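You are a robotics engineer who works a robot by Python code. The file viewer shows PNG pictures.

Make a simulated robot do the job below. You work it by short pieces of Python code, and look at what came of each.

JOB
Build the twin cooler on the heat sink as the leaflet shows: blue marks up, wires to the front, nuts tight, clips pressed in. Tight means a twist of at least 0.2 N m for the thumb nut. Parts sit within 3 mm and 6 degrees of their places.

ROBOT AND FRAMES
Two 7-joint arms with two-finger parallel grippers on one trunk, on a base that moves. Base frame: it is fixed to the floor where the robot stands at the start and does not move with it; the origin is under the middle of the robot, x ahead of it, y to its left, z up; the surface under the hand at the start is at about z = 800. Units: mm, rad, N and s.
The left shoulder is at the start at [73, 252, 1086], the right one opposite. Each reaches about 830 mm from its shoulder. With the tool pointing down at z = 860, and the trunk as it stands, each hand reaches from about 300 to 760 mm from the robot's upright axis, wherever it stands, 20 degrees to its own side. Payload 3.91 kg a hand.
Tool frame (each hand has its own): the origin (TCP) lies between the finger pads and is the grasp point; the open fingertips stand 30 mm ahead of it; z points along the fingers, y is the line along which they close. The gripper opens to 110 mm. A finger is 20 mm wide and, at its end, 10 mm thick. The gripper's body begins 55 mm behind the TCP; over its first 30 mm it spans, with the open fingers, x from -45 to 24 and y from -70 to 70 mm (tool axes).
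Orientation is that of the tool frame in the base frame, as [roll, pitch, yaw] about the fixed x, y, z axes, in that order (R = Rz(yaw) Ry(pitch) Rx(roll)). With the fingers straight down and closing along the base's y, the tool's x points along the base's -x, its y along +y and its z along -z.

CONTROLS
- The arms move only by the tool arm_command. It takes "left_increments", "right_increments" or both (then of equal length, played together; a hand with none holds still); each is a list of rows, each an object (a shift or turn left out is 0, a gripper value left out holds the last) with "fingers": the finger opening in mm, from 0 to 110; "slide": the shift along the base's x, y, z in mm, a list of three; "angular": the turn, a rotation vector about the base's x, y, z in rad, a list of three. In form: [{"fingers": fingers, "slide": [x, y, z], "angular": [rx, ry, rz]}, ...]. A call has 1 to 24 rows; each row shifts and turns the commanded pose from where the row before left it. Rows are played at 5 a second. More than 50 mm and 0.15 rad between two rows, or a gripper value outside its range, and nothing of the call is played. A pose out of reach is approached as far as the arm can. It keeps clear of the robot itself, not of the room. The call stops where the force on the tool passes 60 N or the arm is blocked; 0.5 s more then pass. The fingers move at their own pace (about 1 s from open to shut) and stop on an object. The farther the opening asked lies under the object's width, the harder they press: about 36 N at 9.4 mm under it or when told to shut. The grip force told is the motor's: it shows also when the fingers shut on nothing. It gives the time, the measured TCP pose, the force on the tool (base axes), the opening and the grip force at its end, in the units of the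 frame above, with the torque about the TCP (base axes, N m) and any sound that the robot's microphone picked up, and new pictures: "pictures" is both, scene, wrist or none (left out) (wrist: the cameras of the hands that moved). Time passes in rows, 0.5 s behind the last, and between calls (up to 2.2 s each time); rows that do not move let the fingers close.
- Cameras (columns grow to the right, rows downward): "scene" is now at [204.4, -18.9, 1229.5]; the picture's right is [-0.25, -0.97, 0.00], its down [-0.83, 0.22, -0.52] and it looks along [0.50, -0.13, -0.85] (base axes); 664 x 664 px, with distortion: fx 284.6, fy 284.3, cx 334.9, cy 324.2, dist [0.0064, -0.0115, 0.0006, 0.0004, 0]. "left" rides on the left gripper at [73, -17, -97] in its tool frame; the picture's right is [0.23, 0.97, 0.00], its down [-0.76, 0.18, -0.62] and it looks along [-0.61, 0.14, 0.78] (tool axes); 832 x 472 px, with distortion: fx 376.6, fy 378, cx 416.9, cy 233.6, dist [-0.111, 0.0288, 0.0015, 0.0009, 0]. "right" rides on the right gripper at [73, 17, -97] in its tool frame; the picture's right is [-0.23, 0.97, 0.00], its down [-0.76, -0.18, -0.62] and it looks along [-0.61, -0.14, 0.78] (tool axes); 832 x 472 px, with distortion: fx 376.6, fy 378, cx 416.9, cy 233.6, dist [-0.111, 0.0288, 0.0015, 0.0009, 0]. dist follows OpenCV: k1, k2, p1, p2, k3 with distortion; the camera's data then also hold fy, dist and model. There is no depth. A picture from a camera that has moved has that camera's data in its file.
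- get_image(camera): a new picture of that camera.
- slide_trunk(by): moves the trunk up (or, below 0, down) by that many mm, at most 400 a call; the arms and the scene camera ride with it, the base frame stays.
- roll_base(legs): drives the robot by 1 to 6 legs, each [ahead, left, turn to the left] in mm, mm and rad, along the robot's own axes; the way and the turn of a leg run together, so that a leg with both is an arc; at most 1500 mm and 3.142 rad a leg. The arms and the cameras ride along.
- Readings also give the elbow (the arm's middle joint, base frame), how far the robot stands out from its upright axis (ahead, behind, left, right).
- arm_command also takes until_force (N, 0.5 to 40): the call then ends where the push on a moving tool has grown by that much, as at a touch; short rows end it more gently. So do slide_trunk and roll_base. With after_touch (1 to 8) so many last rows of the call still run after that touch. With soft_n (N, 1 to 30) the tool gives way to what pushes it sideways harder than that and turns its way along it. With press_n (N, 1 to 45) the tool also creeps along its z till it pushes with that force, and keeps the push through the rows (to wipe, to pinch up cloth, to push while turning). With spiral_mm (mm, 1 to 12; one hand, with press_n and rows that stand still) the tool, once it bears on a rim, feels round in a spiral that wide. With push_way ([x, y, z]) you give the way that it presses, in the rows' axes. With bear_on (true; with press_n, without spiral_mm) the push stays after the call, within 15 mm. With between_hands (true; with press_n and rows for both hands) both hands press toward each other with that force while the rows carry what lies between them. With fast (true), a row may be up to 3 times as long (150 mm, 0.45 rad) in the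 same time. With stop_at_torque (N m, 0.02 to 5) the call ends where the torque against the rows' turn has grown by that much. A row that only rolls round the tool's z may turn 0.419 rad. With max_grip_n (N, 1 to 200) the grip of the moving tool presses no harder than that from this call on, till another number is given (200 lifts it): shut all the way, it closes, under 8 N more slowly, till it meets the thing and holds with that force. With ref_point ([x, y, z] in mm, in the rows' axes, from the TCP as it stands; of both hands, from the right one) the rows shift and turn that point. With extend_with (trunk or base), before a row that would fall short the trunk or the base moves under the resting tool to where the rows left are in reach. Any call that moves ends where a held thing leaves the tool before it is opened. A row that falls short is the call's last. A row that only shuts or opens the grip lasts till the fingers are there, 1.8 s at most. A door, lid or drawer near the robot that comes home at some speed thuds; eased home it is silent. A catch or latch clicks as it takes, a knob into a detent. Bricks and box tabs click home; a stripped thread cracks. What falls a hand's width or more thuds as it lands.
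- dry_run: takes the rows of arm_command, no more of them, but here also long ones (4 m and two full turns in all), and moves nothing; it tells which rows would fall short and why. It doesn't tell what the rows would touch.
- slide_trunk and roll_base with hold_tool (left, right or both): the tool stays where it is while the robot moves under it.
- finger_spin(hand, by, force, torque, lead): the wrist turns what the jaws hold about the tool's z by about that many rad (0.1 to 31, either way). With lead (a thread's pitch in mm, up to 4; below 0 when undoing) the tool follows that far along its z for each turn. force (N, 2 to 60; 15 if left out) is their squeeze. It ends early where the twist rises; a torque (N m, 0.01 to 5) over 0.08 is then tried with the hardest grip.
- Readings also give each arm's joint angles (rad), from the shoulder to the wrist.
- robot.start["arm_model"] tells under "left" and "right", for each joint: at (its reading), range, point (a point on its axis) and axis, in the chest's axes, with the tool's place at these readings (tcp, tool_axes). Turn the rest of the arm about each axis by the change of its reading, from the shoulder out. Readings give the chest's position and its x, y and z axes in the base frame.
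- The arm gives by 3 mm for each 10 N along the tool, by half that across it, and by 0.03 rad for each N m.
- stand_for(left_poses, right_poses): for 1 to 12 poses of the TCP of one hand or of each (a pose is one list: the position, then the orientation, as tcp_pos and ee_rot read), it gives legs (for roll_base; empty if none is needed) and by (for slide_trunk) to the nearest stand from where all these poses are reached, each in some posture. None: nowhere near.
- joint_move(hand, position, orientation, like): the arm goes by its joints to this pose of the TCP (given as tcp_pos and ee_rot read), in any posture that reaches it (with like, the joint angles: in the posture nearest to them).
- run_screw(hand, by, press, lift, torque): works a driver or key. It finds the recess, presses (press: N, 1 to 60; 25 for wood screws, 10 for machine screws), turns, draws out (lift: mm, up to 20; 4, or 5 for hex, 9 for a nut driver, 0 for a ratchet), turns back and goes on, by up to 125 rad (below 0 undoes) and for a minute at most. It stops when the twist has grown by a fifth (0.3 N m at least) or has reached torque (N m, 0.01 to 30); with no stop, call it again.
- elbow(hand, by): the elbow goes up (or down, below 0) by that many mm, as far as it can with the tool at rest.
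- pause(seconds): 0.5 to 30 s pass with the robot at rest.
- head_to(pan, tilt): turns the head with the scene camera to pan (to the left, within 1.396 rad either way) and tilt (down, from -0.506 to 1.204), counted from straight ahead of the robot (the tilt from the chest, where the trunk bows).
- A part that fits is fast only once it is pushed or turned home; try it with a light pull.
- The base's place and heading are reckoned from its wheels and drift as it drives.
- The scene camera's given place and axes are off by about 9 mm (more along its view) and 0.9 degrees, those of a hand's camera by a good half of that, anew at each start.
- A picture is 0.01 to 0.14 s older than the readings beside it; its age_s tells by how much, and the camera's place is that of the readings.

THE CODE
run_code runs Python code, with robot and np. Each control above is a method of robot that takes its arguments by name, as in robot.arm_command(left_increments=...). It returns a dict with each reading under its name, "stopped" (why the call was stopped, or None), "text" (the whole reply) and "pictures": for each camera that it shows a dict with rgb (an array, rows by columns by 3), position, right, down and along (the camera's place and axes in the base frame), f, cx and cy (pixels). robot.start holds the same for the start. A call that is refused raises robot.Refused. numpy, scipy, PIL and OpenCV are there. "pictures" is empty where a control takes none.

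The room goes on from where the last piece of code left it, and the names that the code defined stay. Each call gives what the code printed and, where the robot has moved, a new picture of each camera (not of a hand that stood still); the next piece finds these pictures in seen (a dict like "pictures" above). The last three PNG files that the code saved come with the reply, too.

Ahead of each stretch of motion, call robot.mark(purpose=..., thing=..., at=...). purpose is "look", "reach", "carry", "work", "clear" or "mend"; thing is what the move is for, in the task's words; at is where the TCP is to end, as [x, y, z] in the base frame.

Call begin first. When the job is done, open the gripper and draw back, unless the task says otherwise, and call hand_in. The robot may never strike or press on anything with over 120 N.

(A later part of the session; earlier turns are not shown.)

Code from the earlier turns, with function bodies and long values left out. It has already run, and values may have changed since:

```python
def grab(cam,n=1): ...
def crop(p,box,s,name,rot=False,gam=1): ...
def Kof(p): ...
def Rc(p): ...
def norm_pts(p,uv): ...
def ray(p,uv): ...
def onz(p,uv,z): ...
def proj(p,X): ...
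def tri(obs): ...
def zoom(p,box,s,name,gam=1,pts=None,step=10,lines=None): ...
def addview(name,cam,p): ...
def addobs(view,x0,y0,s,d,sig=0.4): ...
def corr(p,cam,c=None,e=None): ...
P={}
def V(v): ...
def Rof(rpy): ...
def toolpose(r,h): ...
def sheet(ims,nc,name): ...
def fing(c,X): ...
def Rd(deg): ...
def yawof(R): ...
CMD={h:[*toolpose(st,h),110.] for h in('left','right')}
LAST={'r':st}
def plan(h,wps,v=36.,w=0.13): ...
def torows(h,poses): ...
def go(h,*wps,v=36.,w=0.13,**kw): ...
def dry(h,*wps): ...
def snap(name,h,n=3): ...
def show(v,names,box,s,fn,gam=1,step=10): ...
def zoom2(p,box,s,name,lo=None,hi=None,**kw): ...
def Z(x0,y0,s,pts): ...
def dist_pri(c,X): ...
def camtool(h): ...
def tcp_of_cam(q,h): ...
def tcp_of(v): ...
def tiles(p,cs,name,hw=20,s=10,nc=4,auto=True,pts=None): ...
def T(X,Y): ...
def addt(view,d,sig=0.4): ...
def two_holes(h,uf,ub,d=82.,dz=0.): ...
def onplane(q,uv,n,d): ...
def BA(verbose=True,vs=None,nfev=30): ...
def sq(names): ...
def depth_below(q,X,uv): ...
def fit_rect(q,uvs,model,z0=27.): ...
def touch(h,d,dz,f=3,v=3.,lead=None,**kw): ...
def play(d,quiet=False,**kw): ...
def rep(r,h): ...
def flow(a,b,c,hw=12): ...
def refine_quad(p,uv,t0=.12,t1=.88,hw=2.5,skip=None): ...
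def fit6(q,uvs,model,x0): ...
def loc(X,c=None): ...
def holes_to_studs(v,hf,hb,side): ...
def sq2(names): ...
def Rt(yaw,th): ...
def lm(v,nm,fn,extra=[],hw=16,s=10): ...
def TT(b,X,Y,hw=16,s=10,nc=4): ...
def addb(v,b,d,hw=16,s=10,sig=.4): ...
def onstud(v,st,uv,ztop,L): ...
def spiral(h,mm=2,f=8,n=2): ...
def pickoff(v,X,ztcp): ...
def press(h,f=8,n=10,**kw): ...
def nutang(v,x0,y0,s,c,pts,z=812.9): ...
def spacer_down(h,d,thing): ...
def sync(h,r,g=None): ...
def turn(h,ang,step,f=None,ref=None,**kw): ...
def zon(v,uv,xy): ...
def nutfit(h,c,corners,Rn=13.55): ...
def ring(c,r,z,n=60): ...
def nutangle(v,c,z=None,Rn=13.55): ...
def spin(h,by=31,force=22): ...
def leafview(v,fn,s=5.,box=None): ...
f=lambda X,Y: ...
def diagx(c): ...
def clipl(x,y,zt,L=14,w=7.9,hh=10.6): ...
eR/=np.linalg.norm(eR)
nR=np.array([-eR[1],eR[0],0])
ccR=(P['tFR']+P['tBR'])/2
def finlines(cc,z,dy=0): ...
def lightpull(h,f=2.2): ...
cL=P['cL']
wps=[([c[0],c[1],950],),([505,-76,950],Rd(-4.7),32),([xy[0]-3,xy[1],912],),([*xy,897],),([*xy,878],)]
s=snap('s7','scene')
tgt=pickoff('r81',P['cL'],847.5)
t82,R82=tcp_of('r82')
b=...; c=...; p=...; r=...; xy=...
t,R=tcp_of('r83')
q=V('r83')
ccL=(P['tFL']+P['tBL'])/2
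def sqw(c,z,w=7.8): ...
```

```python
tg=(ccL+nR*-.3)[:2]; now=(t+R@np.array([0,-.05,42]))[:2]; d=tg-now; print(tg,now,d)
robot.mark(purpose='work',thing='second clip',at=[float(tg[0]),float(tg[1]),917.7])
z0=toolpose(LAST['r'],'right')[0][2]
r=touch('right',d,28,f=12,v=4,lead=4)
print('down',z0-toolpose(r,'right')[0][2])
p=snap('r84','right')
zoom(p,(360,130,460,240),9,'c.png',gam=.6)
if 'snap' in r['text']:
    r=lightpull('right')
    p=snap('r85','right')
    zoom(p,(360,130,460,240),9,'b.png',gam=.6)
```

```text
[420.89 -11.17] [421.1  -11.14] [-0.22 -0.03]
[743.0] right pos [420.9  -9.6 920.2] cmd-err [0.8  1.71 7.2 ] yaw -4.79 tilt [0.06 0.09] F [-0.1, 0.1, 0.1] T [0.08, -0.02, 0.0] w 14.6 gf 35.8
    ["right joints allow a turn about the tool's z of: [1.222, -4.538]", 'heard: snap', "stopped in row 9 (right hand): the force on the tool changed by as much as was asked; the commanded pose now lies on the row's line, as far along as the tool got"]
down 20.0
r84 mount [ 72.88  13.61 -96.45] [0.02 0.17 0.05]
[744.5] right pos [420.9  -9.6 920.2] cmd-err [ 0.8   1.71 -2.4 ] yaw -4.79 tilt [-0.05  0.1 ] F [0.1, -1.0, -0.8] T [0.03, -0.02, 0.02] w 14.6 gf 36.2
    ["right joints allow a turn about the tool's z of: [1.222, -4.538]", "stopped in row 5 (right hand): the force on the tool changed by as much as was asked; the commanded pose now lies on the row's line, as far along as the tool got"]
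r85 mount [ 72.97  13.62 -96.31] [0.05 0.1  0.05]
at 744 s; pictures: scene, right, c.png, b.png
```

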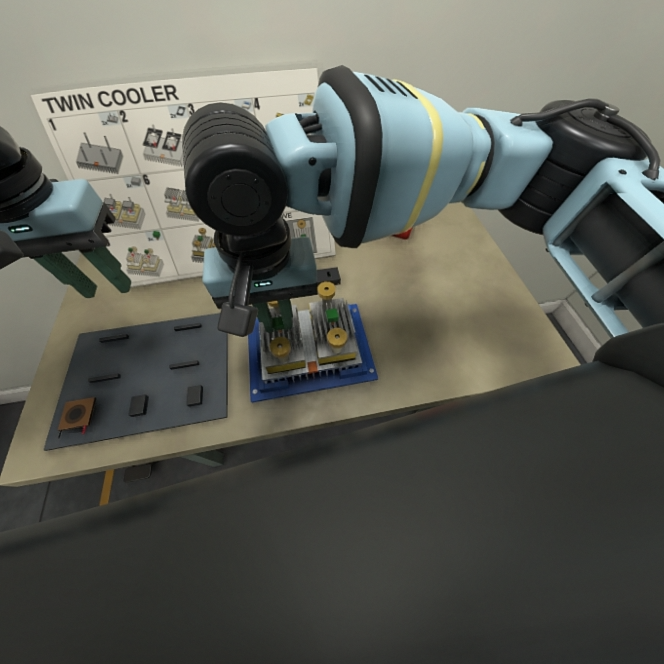

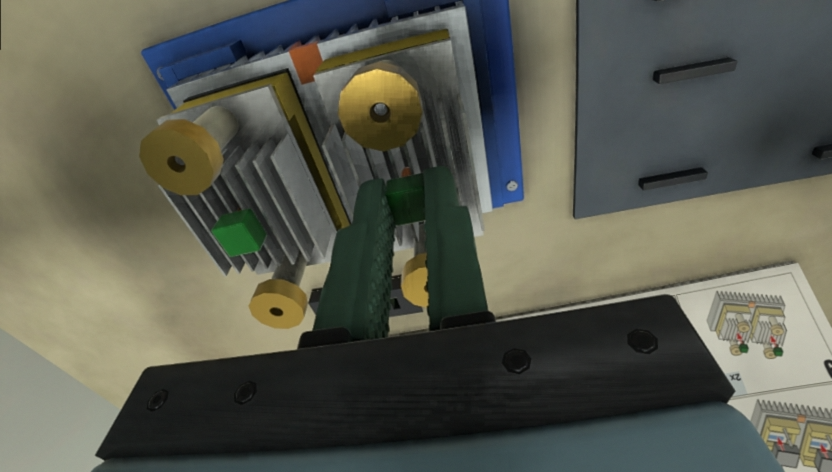

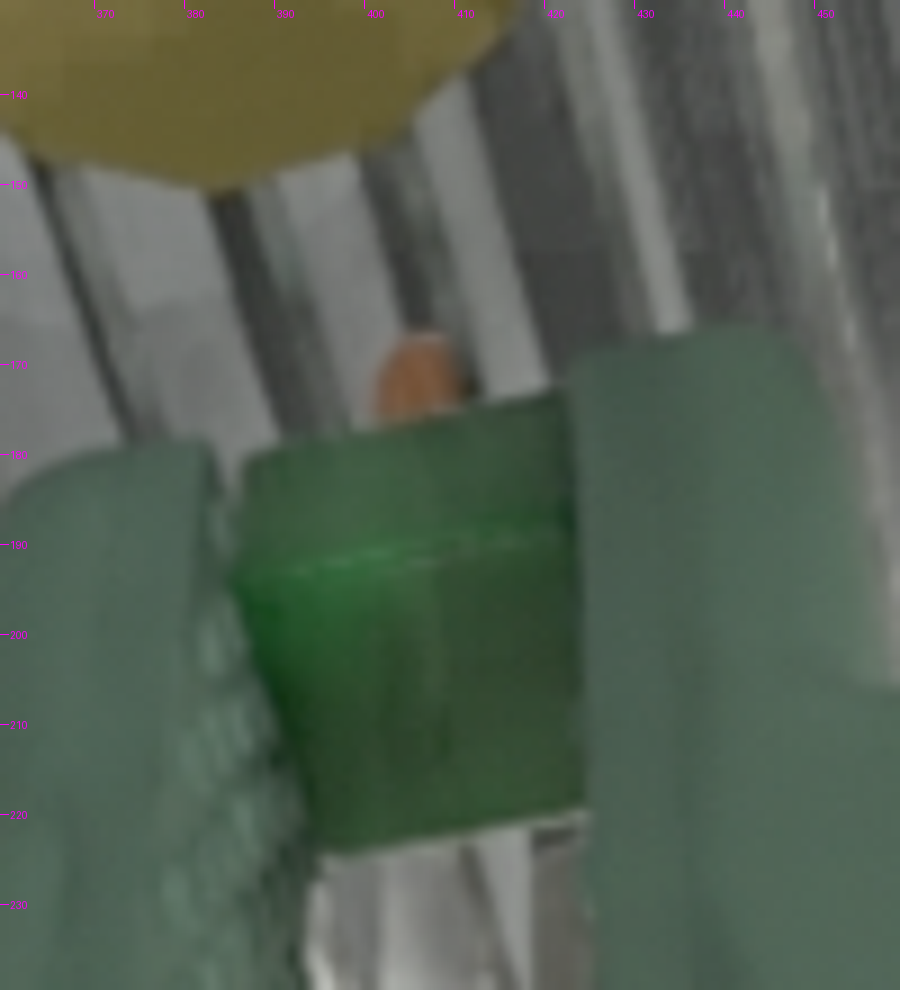

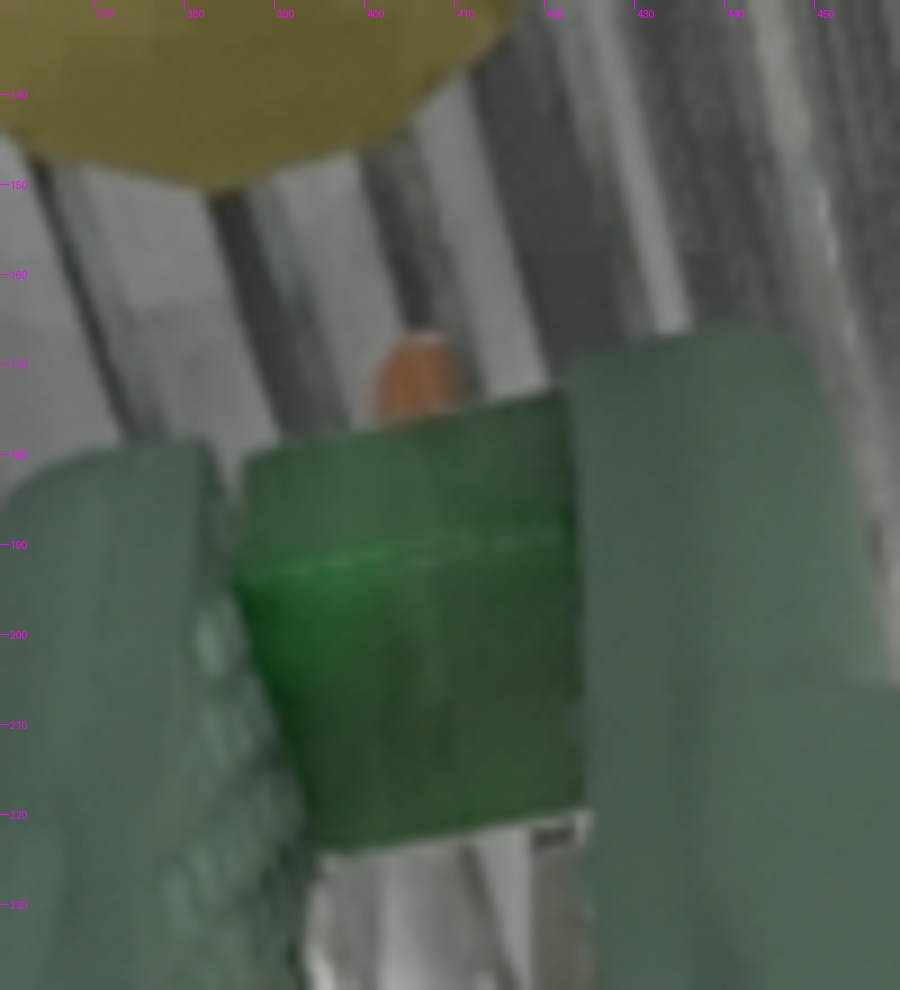

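```python
print(CMD['right'])
robot.mark(purpose='clear',thing='second clip',at=[450,-260,975])
r=go('right',(None,None,30))
print(r['text'] if isinstance(r,dict) else r)
```

```text
[array([420.1 , -11.31, 920.2 ]), array([[-1.  ,  0.09,  0.  ],
       [ 0.09,  1.  ,  0.  ],
       [ 0.  ,  0.  , -1.  ]]), 0]
[745.0] right pos [420.8 -10.6 919.4] cmd-err [ 0.7   0.71 -0.8 ] yaw -4.79 tilt [-0.05  0.1 ] F [-0.9, 0.2, -0.2] T [-0.01, 0.0, 0.02] w 29.9 gf 0.0
    ["right joints allow a turn about the tool's z of: [1.222, -4.538]"]
time: 745.0
left_tcp_pos: [500.1, 189.5, 969.3]
left_ee_rot: [-3.139, 0.0, 3.062]
left_force: [-0.4, 0.0, 0.1]
left_mean force: [-0.28, -0.28, 0.18]
left_ft_torque: [0.04, -0.01, 0.01]
left_gripper_width: 31.9
left_finger_force: 0.1
left_joint angles: [2.105, 0.712, -1.332, 1.836, -1.511, 1.796, -2.091]
left_elbow: [343.6, 447.5, 1087.2]
right_tcp_pos: [420.8, -10.6, 919.4]
right_ee_rot: [3.14, -0.001, 3.058]
right_force: [-0.9, 0.2, -0.2]
right_mean force: [0.0, 0.0, 0.31]
right_ft_torque: [-0.01, 0.0, 0.02]
right_gripper_width: 29.9
right_finger_force: 0.0
right_joint angles: [2.086, 0.284, -1.464, 1.89, 1.58, -1.672, 1.689]
right_elbow: [404.3, -316.4, 1076.8]
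right joints allow a turn about the tool's z of: [1.222, -4.538]
trunk travel left (down, up): [-347.0, 168.0]
robot x, y, heading: [-3.5, -1.0, 0.0]
stands out: [549.0, 307.0, 519.0, 372.0]
chest position: [56.7, 0.9, 1091.6]
chest axes: [[0.8576, 0.0, -0.5142], [0.0, 1.0, 0.0], [0.5142, 0.0, 0.8576]]
head pan, tilt: [-0.255, 1.023]
at 745 s; pictures: scene, right
```

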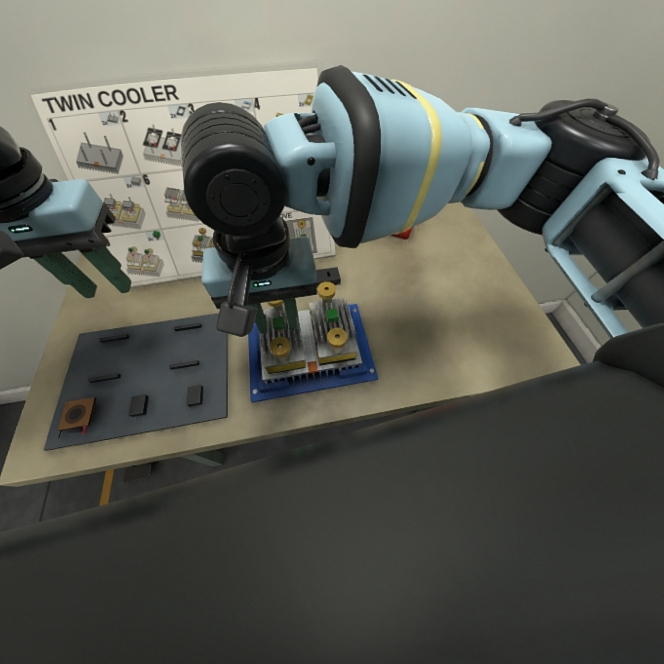

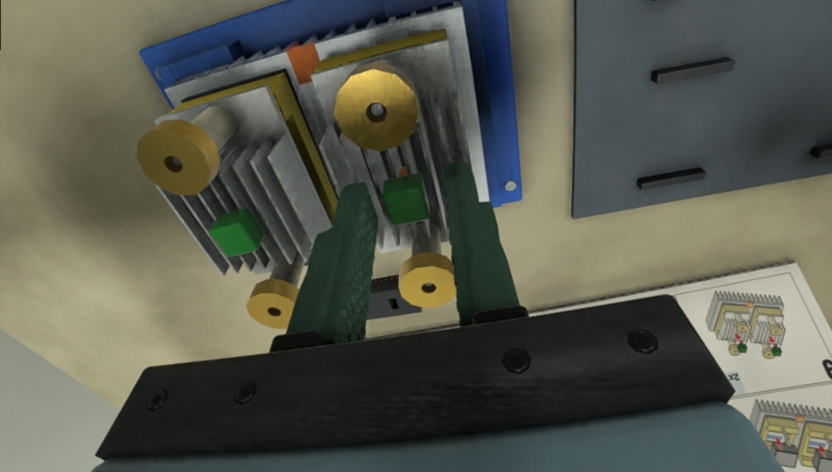

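```python
p=CMD['right'][0].copy()
r=go('right',([p[0],p[1],958],None,None),([450,-260,975],None,None))
s=snap('s8','scene'); zoom(s,(240,270,400,410),7,'a.png')
```

```text
[747.4] right pos [ 450.4 -260.9  973.9] cmd-err [ 0.4 -0.9 -1.1] yaw -4.85 tilt [-0.22  0.17] F [0.5, -0.4, 0.0] T [0.03, -0.03, 0.01] w 29.9 gf 0.0
    ["right joints allow a turn about the tool's z of: [1.745, -4.189]"]
at 747 s; pictures: scene, right, a.png
```

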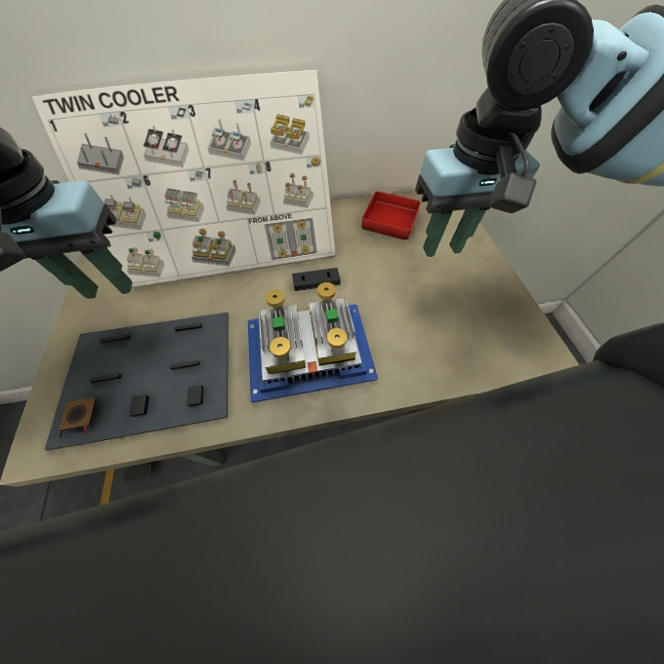

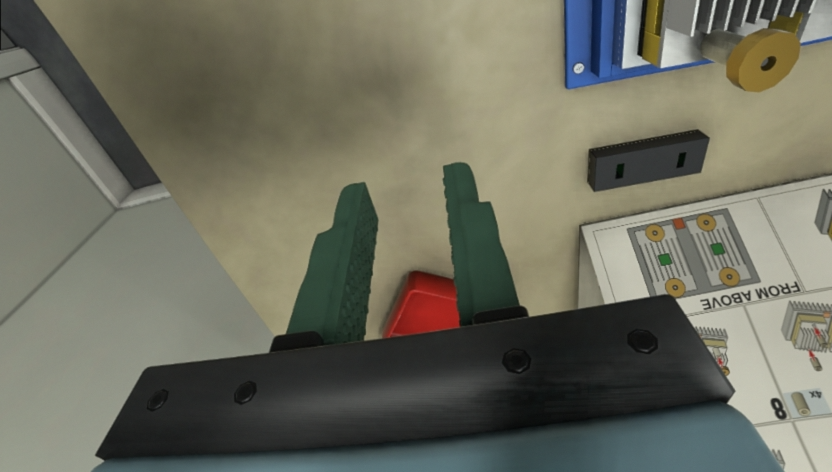

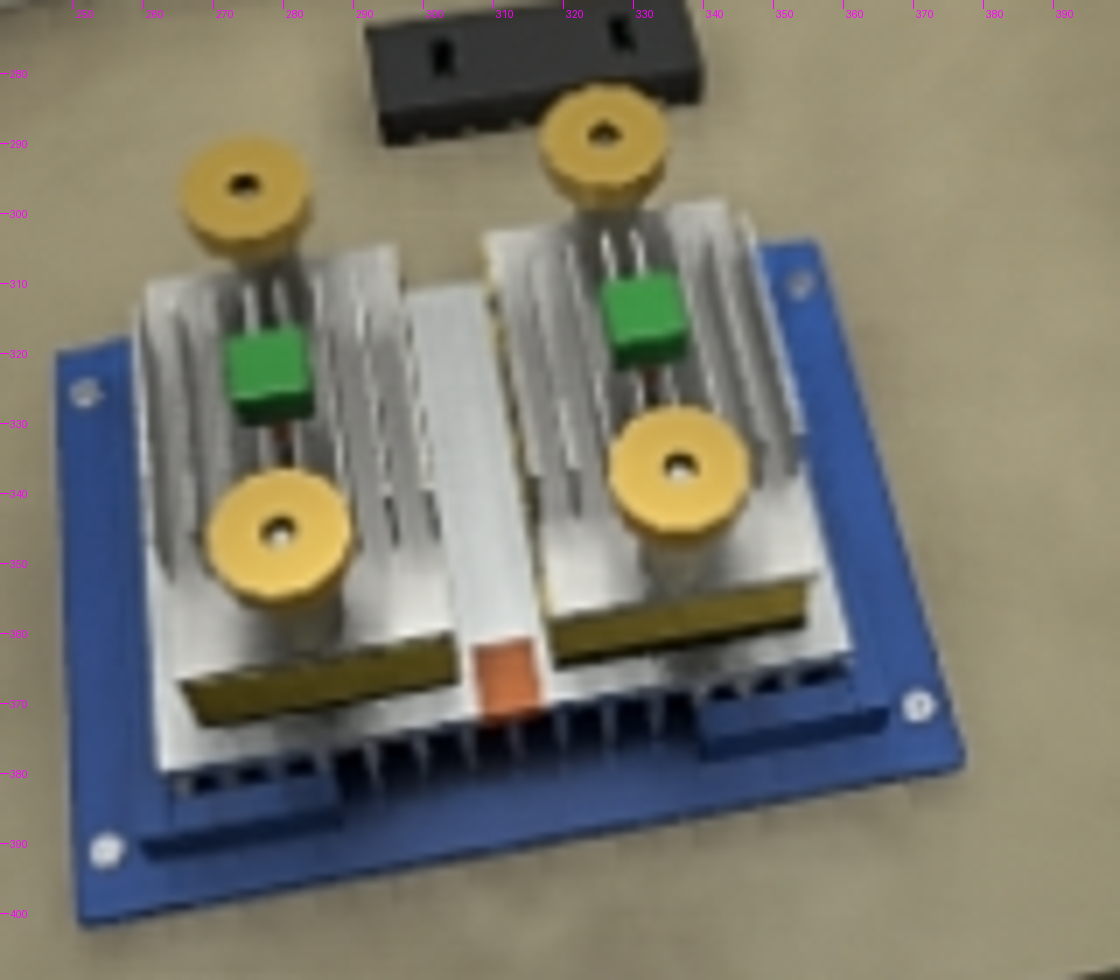

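Request:
hand_in()

```text
Handed in.
```

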